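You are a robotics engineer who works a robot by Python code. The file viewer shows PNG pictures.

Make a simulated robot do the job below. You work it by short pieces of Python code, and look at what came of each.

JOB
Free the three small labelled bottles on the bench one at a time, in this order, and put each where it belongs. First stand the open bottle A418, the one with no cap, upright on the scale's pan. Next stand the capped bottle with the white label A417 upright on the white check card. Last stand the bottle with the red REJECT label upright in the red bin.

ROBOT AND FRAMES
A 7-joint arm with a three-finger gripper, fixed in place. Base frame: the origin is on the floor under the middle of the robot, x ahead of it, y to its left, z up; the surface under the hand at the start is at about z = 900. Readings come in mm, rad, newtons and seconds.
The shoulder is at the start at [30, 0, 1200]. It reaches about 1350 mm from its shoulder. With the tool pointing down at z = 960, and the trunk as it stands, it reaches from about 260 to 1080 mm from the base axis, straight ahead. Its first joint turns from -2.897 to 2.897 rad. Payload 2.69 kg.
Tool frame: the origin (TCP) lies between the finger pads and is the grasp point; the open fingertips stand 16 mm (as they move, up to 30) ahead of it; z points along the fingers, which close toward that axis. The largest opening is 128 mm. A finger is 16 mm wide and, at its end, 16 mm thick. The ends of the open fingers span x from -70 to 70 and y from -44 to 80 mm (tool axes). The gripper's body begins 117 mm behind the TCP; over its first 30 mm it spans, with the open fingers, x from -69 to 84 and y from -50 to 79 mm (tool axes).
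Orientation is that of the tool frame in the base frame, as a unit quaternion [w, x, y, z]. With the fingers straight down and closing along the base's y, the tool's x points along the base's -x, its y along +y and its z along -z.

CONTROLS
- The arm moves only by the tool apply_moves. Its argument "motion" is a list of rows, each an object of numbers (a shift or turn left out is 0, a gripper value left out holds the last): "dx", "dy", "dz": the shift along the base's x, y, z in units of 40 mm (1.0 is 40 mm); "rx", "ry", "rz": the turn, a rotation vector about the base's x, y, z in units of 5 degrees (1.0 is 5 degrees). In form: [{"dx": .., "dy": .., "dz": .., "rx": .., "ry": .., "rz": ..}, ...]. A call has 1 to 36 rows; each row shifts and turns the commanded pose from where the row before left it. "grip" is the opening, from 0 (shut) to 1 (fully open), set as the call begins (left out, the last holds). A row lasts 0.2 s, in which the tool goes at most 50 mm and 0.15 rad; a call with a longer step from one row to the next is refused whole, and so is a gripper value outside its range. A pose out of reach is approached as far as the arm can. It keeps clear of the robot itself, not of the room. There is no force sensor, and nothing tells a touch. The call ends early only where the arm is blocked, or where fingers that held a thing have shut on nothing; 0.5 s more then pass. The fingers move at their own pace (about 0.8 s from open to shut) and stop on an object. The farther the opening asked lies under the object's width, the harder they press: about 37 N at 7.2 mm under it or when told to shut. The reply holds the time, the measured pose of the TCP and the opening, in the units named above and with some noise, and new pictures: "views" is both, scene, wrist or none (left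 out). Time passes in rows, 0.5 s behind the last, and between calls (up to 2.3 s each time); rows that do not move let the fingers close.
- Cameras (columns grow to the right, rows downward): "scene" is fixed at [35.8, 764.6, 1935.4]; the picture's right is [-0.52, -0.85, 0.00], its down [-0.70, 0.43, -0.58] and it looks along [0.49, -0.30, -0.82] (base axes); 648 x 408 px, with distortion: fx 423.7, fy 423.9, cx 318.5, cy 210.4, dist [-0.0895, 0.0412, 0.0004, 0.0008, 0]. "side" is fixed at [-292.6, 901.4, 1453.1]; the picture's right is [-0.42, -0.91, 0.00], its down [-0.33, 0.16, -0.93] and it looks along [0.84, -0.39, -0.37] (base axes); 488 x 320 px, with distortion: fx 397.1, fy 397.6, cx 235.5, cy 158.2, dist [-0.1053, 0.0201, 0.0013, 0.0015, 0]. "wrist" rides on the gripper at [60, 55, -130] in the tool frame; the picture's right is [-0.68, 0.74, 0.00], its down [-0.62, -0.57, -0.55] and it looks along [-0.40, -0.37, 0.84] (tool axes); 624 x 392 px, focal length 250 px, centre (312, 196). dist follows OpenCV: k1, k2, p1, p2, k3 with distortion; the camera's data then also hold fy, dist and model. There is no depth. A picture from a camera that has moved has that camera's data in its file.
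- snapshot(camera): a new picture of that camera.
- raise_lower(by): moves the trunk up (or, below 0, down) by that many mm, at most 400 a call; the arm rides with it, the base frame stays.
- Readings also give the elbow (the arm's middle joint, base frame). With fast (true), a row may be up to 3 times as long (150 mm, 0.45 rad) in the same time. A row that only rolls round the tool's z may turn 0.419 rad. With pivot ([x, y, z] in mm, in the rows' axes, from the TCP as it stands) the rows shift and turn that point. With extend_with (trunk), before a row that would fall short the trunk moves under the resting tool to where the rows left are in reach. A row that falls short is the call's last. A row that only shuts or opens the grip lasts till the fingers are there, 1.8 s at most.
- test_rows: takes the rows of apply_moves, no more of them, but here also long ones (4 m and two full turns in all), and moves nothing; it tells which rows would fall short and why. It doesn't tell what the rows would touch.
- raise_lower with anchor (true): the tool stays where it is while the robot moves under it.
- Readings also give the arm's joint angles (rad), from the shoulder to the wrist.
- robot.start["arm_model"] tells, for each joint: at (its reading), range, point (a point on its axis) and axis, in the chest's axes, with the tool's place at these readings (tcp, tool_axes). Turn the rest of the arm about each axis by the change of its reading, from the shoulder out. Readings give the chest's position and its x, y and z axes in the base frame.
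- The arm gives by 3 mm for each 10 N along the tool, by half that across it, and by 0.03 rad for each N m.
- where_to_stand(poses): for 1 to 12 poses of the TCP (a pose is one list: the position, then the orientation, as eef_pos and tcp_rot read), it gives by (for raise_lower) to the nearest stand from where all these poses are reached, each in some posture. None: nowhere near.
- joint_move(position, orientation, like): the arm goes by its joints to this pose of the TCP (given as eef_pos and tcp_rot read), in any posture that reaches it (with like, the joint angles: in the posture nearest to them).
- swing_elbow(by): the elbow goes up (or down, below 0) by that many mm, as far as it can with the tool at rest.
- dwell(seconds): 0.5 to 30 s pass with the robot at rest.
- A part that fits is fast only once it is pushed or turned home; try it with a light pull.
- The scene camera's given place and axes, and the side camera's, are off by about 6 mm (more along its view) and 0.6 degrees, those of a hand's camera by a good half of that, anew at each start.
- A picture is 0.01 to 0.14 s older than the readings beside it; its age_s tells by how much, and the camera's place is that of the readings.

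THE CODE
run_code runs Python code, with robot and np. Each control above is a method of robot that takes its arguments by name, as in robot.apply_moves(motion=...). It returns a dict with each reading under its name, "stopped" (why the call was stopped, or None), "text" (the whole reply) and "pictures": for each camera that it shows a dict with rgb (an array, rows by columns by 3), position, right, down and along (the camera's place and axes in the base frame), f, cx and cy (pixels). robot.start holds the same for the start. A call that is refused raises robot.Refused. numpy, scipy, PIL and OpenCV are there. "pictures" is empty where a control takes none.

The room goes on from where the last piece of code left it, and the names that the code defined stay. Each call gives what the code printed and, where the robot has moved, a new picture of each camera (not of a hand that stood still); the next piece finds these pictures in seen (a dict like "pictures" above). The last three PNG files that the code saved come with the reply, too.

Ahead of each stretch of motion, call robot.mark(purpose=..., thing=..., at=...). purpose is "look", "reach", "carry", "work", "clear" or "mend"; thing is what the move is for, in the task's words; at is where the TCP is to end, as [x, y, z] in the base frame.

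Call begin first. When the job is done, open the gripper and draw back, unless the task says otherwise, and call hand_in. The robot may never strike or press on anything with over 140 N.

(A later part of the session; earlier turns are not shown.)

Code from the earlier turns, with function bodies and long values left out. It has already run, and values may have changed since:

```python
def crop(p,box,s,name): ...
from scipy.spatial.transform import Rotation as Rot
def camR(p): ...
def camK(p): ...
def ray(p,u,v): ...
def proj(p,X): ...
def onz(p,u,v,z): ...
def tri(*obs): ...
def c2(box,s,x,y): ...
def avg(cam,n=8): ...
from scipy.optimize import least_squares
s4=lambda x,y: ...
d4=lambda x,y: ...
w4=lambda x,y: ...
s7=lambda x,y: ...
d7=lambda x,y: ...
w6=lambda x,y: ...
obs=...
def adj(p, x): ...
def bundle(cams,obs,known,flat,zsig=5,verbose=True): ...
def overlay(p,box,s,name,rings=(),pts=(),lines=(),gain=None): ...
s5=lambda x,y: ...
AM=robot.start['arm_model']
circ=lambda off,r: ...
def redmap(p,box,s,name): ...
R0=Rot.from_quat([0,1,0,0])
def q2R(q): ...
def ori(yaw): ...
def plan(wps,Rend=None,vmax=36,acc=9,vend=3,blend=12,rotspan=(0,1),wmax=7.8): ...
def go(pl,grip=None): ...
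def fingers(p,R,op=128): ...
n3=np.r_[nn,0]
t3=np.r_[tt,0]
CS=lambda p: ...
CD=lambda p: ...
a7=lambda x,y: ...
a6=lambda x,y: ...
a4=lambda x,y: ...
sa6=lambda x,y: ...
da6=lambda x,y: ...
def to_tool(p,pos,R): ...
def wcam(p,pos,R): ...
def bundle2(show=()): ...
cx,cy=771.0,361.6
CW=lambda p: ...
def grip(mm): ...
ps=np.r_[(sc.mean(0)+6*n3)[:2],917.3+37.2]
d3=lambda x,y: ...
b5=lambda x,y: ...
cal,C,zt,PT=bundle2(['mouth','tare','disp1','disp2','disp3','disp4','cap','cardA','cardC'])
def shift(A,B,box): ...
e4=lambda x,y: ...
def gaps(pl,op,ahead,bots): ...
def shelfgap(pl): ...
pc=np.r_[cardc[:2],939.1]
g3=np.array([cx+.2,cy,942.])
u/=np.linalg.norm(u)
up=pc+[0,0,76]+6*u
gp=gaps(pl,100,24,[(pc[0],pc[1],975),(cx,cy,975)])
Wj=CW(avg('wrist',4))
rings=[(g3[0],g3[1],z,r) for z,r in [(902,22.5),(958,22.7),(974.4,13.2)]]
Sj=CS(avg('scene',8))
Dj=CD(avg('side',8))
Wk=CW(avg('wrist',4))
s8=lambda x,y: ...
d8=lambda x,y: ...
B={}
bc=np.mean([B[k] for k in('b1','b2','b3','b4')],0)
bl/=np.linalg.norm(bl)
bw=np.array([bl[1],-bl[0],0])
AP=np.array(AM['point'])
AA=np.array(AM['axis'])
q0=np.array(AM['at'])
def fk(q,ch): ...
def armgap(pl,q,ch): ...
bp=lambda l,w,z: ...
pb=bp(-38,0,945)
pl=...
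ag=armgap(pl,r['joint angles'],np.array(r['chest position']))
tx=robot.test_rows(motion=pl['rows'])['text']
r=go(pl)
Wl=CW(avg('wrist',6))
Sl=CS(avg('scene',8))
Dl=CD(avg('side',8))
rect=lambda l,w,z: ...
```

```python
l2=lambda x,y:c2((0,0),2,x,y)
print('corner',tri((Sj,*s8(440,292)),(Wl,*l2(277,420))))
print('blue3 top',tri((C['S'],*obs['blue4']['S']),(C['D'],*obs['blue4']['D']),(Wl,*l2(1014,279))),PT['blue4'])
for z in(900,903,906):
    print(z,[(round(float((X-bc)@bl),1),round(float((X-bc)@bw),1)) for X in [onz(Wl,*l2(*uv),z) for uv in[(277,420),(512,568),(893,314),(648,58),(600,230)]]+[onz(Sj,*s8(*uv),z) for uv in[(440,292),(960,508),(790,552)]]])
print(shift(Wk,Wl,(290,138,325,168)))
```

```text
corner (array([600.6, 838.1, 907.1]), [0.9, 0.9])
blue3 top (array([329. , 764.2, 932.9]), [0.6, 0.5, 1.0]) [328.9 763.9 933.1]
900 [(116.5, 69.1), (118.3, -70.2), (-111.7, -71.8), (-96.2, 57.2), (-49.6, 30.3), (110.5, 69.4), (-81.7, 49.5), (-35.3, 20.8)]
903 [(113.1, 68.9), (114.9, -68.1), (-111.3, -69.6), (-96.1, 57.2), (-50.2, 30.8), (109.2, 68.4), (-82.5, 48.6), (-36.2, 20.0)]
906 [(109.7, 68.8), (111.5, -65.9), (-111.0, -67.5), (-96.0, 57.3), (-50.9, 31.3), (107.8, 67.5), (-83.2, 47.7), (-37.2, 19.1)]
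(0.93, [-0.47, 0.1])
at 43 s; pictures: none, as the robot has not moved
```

```python
pb[2]=944.2
robot.mark(purpose='carry',thing='bottle with the red REJECT label',at=pb.tolist())
r=go(plan([pb],vmax=4,acc=2,vend=1))
Wm=CW(avg('wrist',6))
print(shift(Wl,Wm,(290,138,325,168)),shift(Wl,Wm,(296,190,342,212)))
overlay(Wm,(0,0,624,392),2,'a.png',lines=[rect(110,68,903)],gain=(0,200))
```

```text
clock: 44.1
eef_pos: [447.3, 789.0, 944.3]
tcp_rot: [0.002, 0.917, -0.399, -0.001]
opening: 43.1
joint angles: [-1.084, 0.777, 0.297, 1.133, 0.002, 0.939, -1.237]
elbow: [245.8, 403.0, 1492.6]
joints allow a turn about the tool's z of: [4.189, -1.745]
trunk travel left (down, up): [-147.0, 203.0]
chest position: [-0.4, 0.4, 1202.9]
chest axes: [[1.0, -0.0002, 0.0], [0.0002, 1.0, 0.0], [0.0, 0.0, 1.0]]
stopped None pos err [-0.1  0.   0.1] rot err deg [-0.16, 0.2, 0.27]
(0.98, [0.02, 0.01]) (0.97, [0.2, -0.09])
at 44 s; pictures: scene, wrist, side, a.png
```

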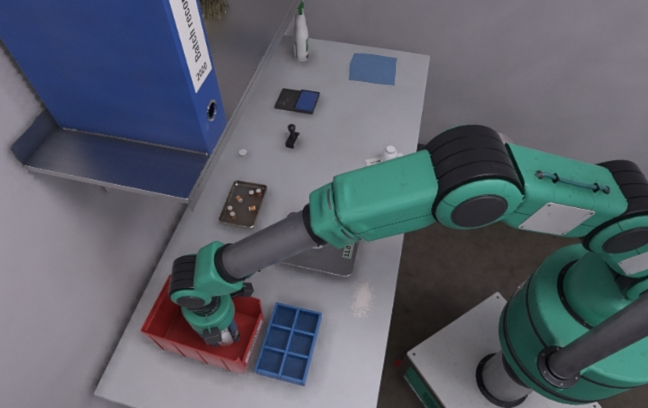

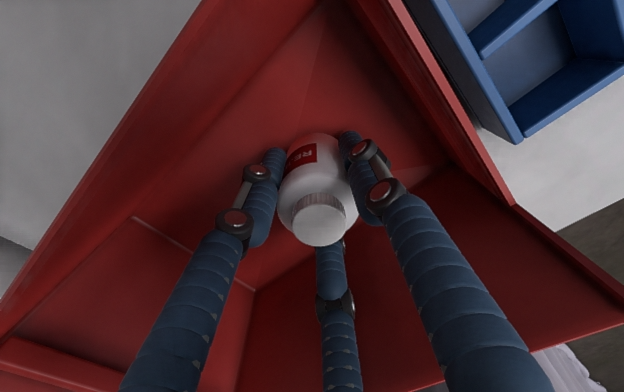

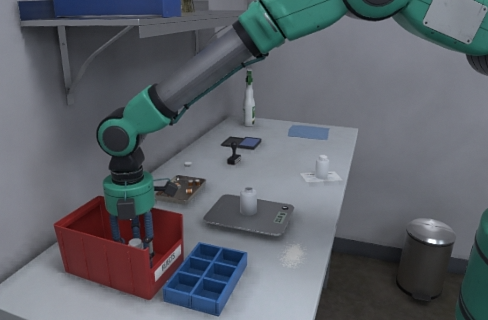

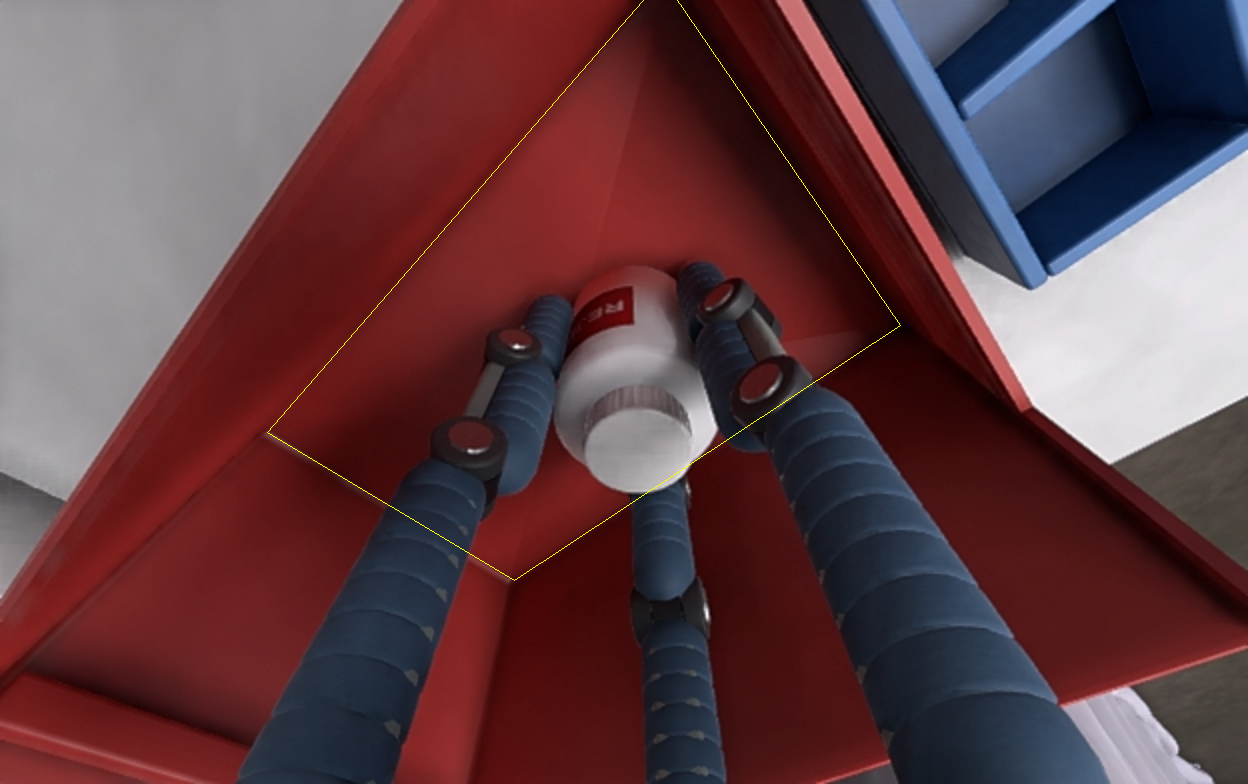

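```python
out=bp(-150,0,1090);end=bp(-235,10,1140)
pl=plan([bp(-38,0,1006),bp(-58,0,1024),out],vmax=22,acc=5,vend=10,blend=8)
ag=armgap(pl,r['joint angles'],np.array(r['chest position']));gp=gaps(pl,64,30,[(pb[0],pb[1],978)]);print(ag.min(),gp)
assert ag.min()>17 and gp[0]>7
robot.mark(purpose='clear',thing='bottle with the red REJECT label',at=end.tolist())
grip(64)
go(pl)
go(plan([end],vmax=26,acc=8,vend=3),grip=1.0)
Sz=CS(avg('scene',8));Dz=CD(avg('side',8));Wz=CW(avg('wrist',4))
crop(Sz,(120,110,440,400),4,'a.png');crop(Dz,(40,100,380,320),4,'b.png');crop(Wz,(100,60,420,330),4,'c.png')
```

```text
21.491767934226502 [np.float64(8.4)]
clock: 45.2
eef_pos: [447.0, 788.6, 942.7]
tcp_rot: [0.002, 0.917, -0.399, -0.001]
opening: 64.4
joint angles: [-1.084, 0.777, 0.298, 1.134, 0.002, 0.935, -1.237]
elbow: [245.8, 403.0, 1492.6]
joints allow a turn about the tool's z of: [4.189, -1.745]
trunk travel left (down, up): [-147.0, 203.0]
chest position: [-0.2, 0.5, 1202.9]
chest axes: [[1.0, -0.0002, -0.0002], [0.0002, 1.0, -0.0002], [0.0002, 0.0002, 1.0]]
clock: 48.2
eef_pos: [363.5, 710.6, 1088.8]
tcp_rot: [0.001, 0.917, -0.399, 0.0]
opening: 64.4
joint angles: [-1.133, 0.438, 0.328, 1.405, 0.0, 0.972, -1.189]
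elbow: [173.7, 310.4, 1620.7]
joints allow a turn about the tool's z of: [4.189, -1.745]
trunk travel left (down, up): [-147.0, 203.0]
chest position: [-0.4, 0.5, 1202.9]
chest axes: [[1.0, -0.0002, 0.0], [0.0002, 1.0, -0.0001], [0.0, 0.0001, 1.0]]
stopped None pos err [-1.7 -2.3 -1.2] rot err deg [-0.1, 0.05, 0.27]
clock: 50.2
eef_pos: [309.5, 647.2, 1138.1]
tcp_rot: [0.0, 0.917, -0.398, 0.001]
opening: 127.7
joint angles: [-1.164, 0.25, 0.351, 1.576, 0.0, 0.963, -1.157]
elbow: [129.6, 239.2, 1671.2]
joints allow a turn about the tool's z of: [4.014, -1.745]
trunk travel left (down, up): [-147.0, 203.0]
chest position: [-0.5, 0.3, 1202.9]
chest axes: [[1.0, -0.0002, 0.0001], [0.0002, 1.0, 0.0], [-0.0001, 0.0, 1.0]]
stopped None pos err [-0.2 -0.6 -1.9] rot err deg [-0.05, -0.11, 0.38]
at 50 s; pictures: scene, wrist, side, a.png, b.png, c.png
```

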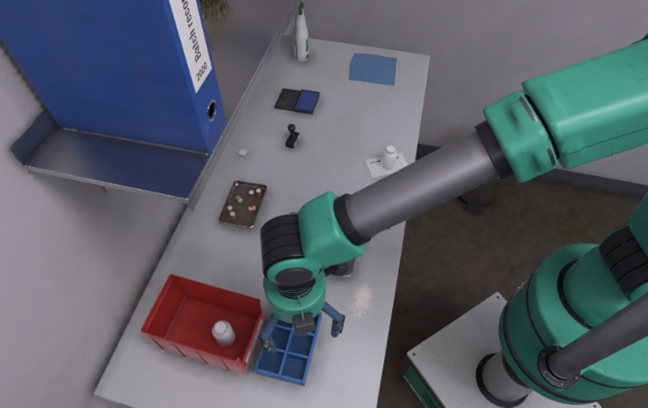

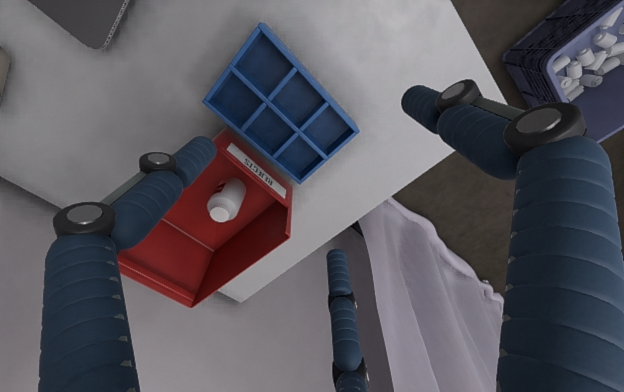

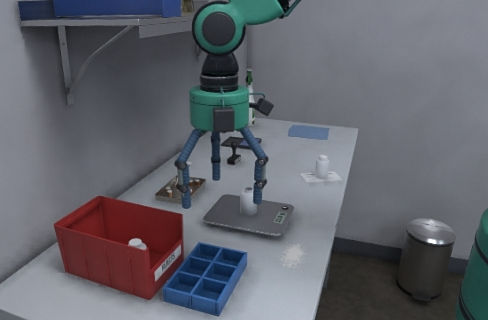

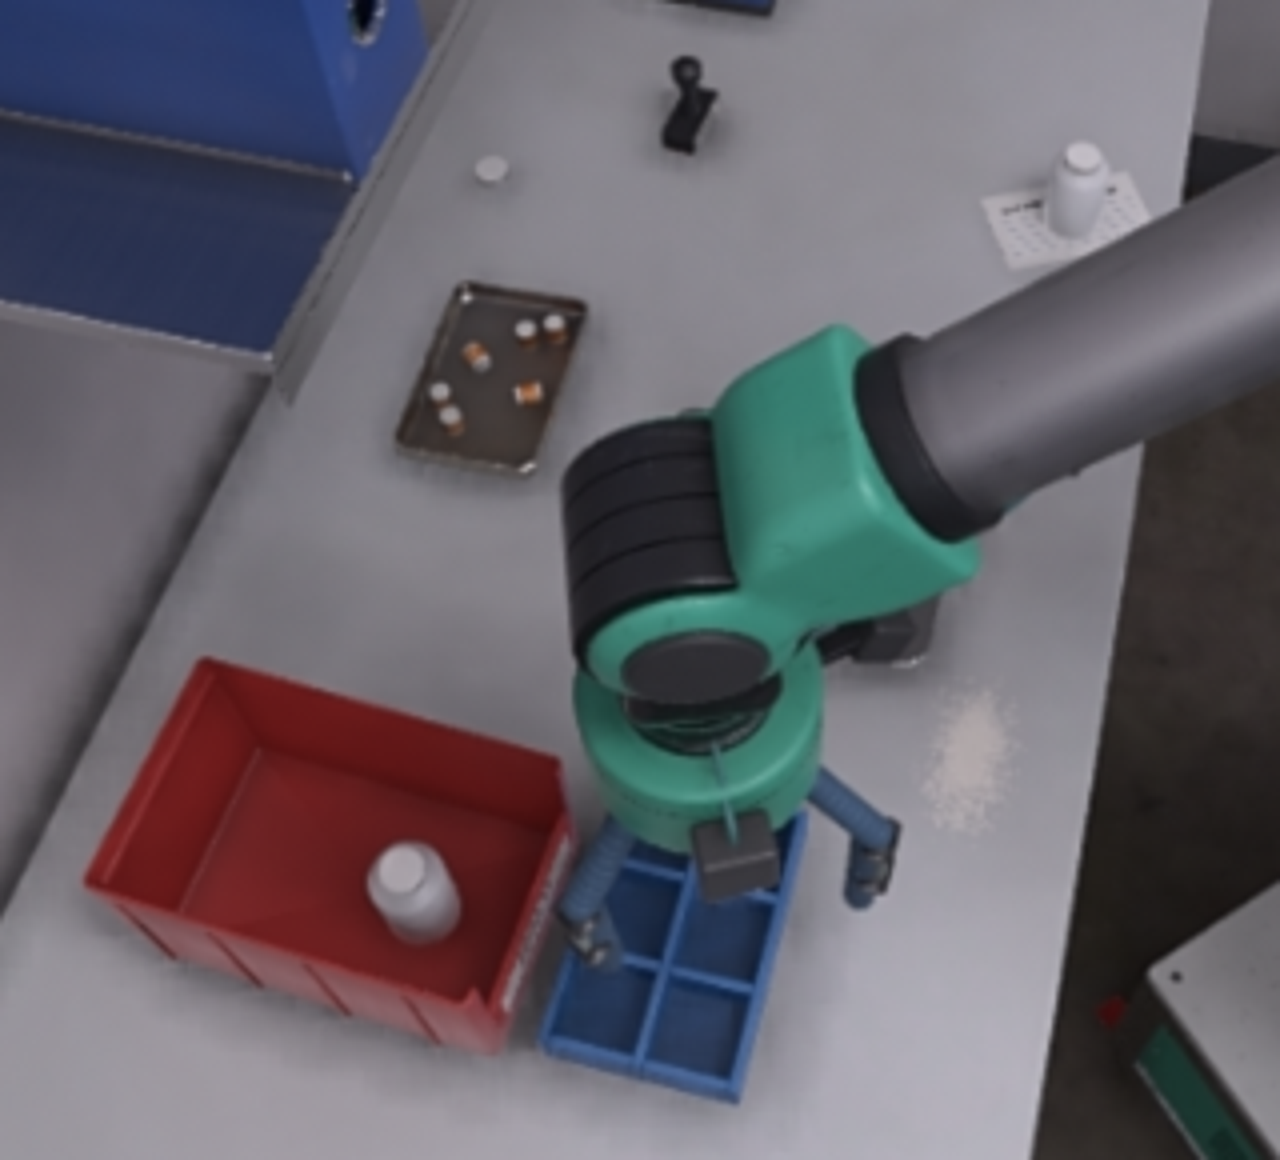

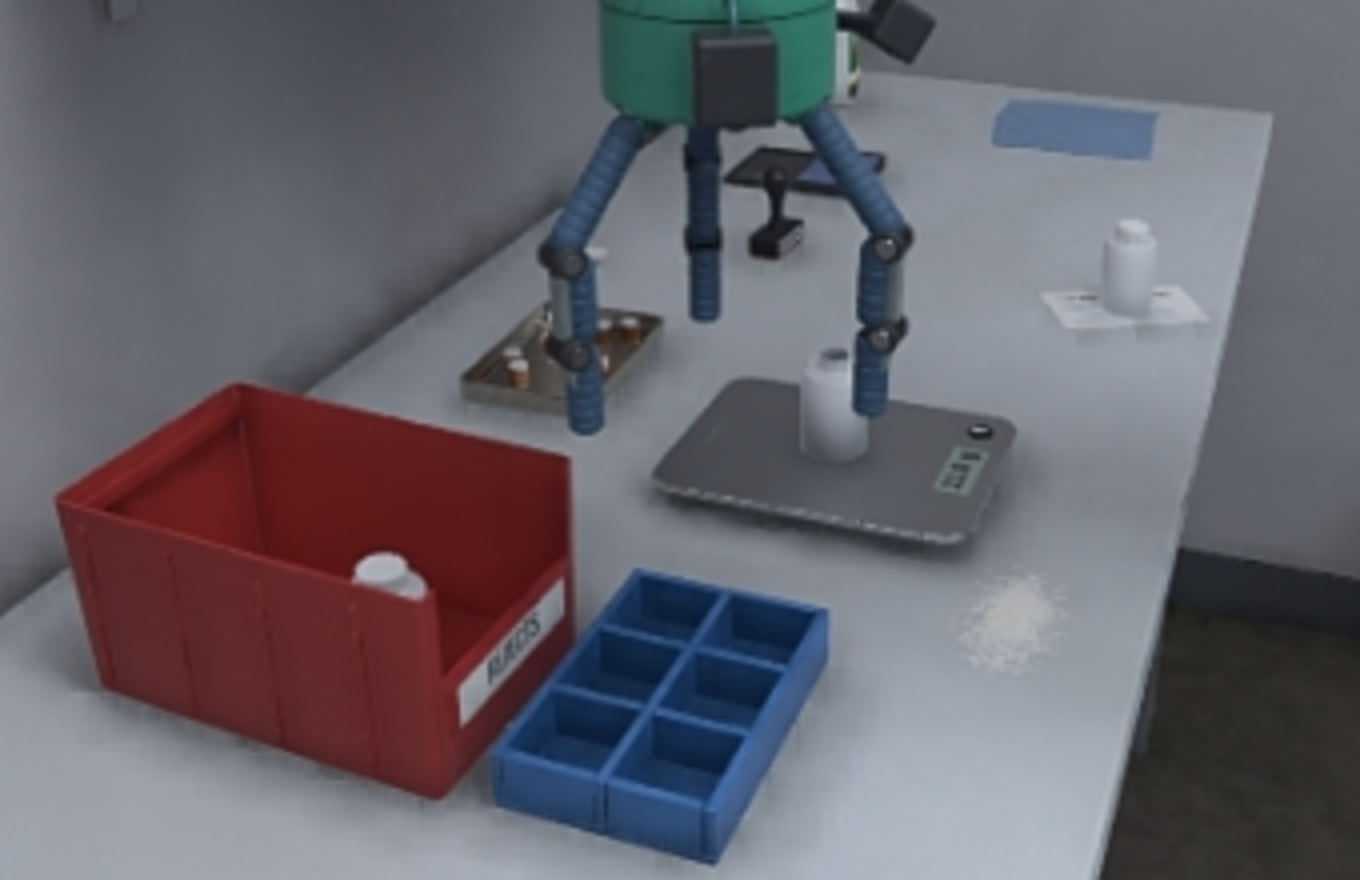

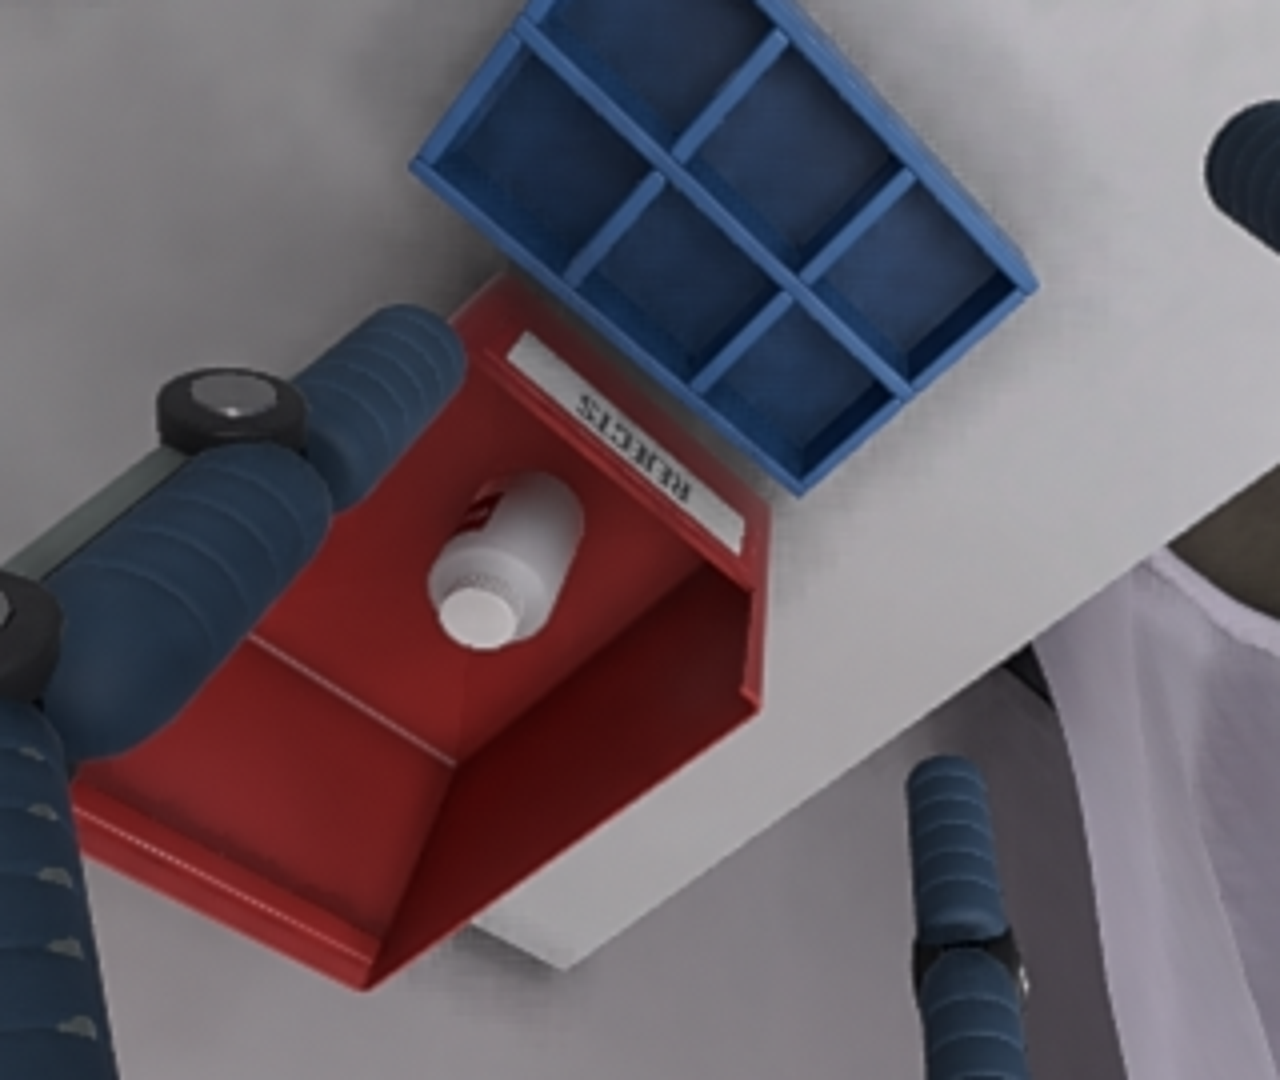

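Request:
hand_in()

```text
Handed in.
```

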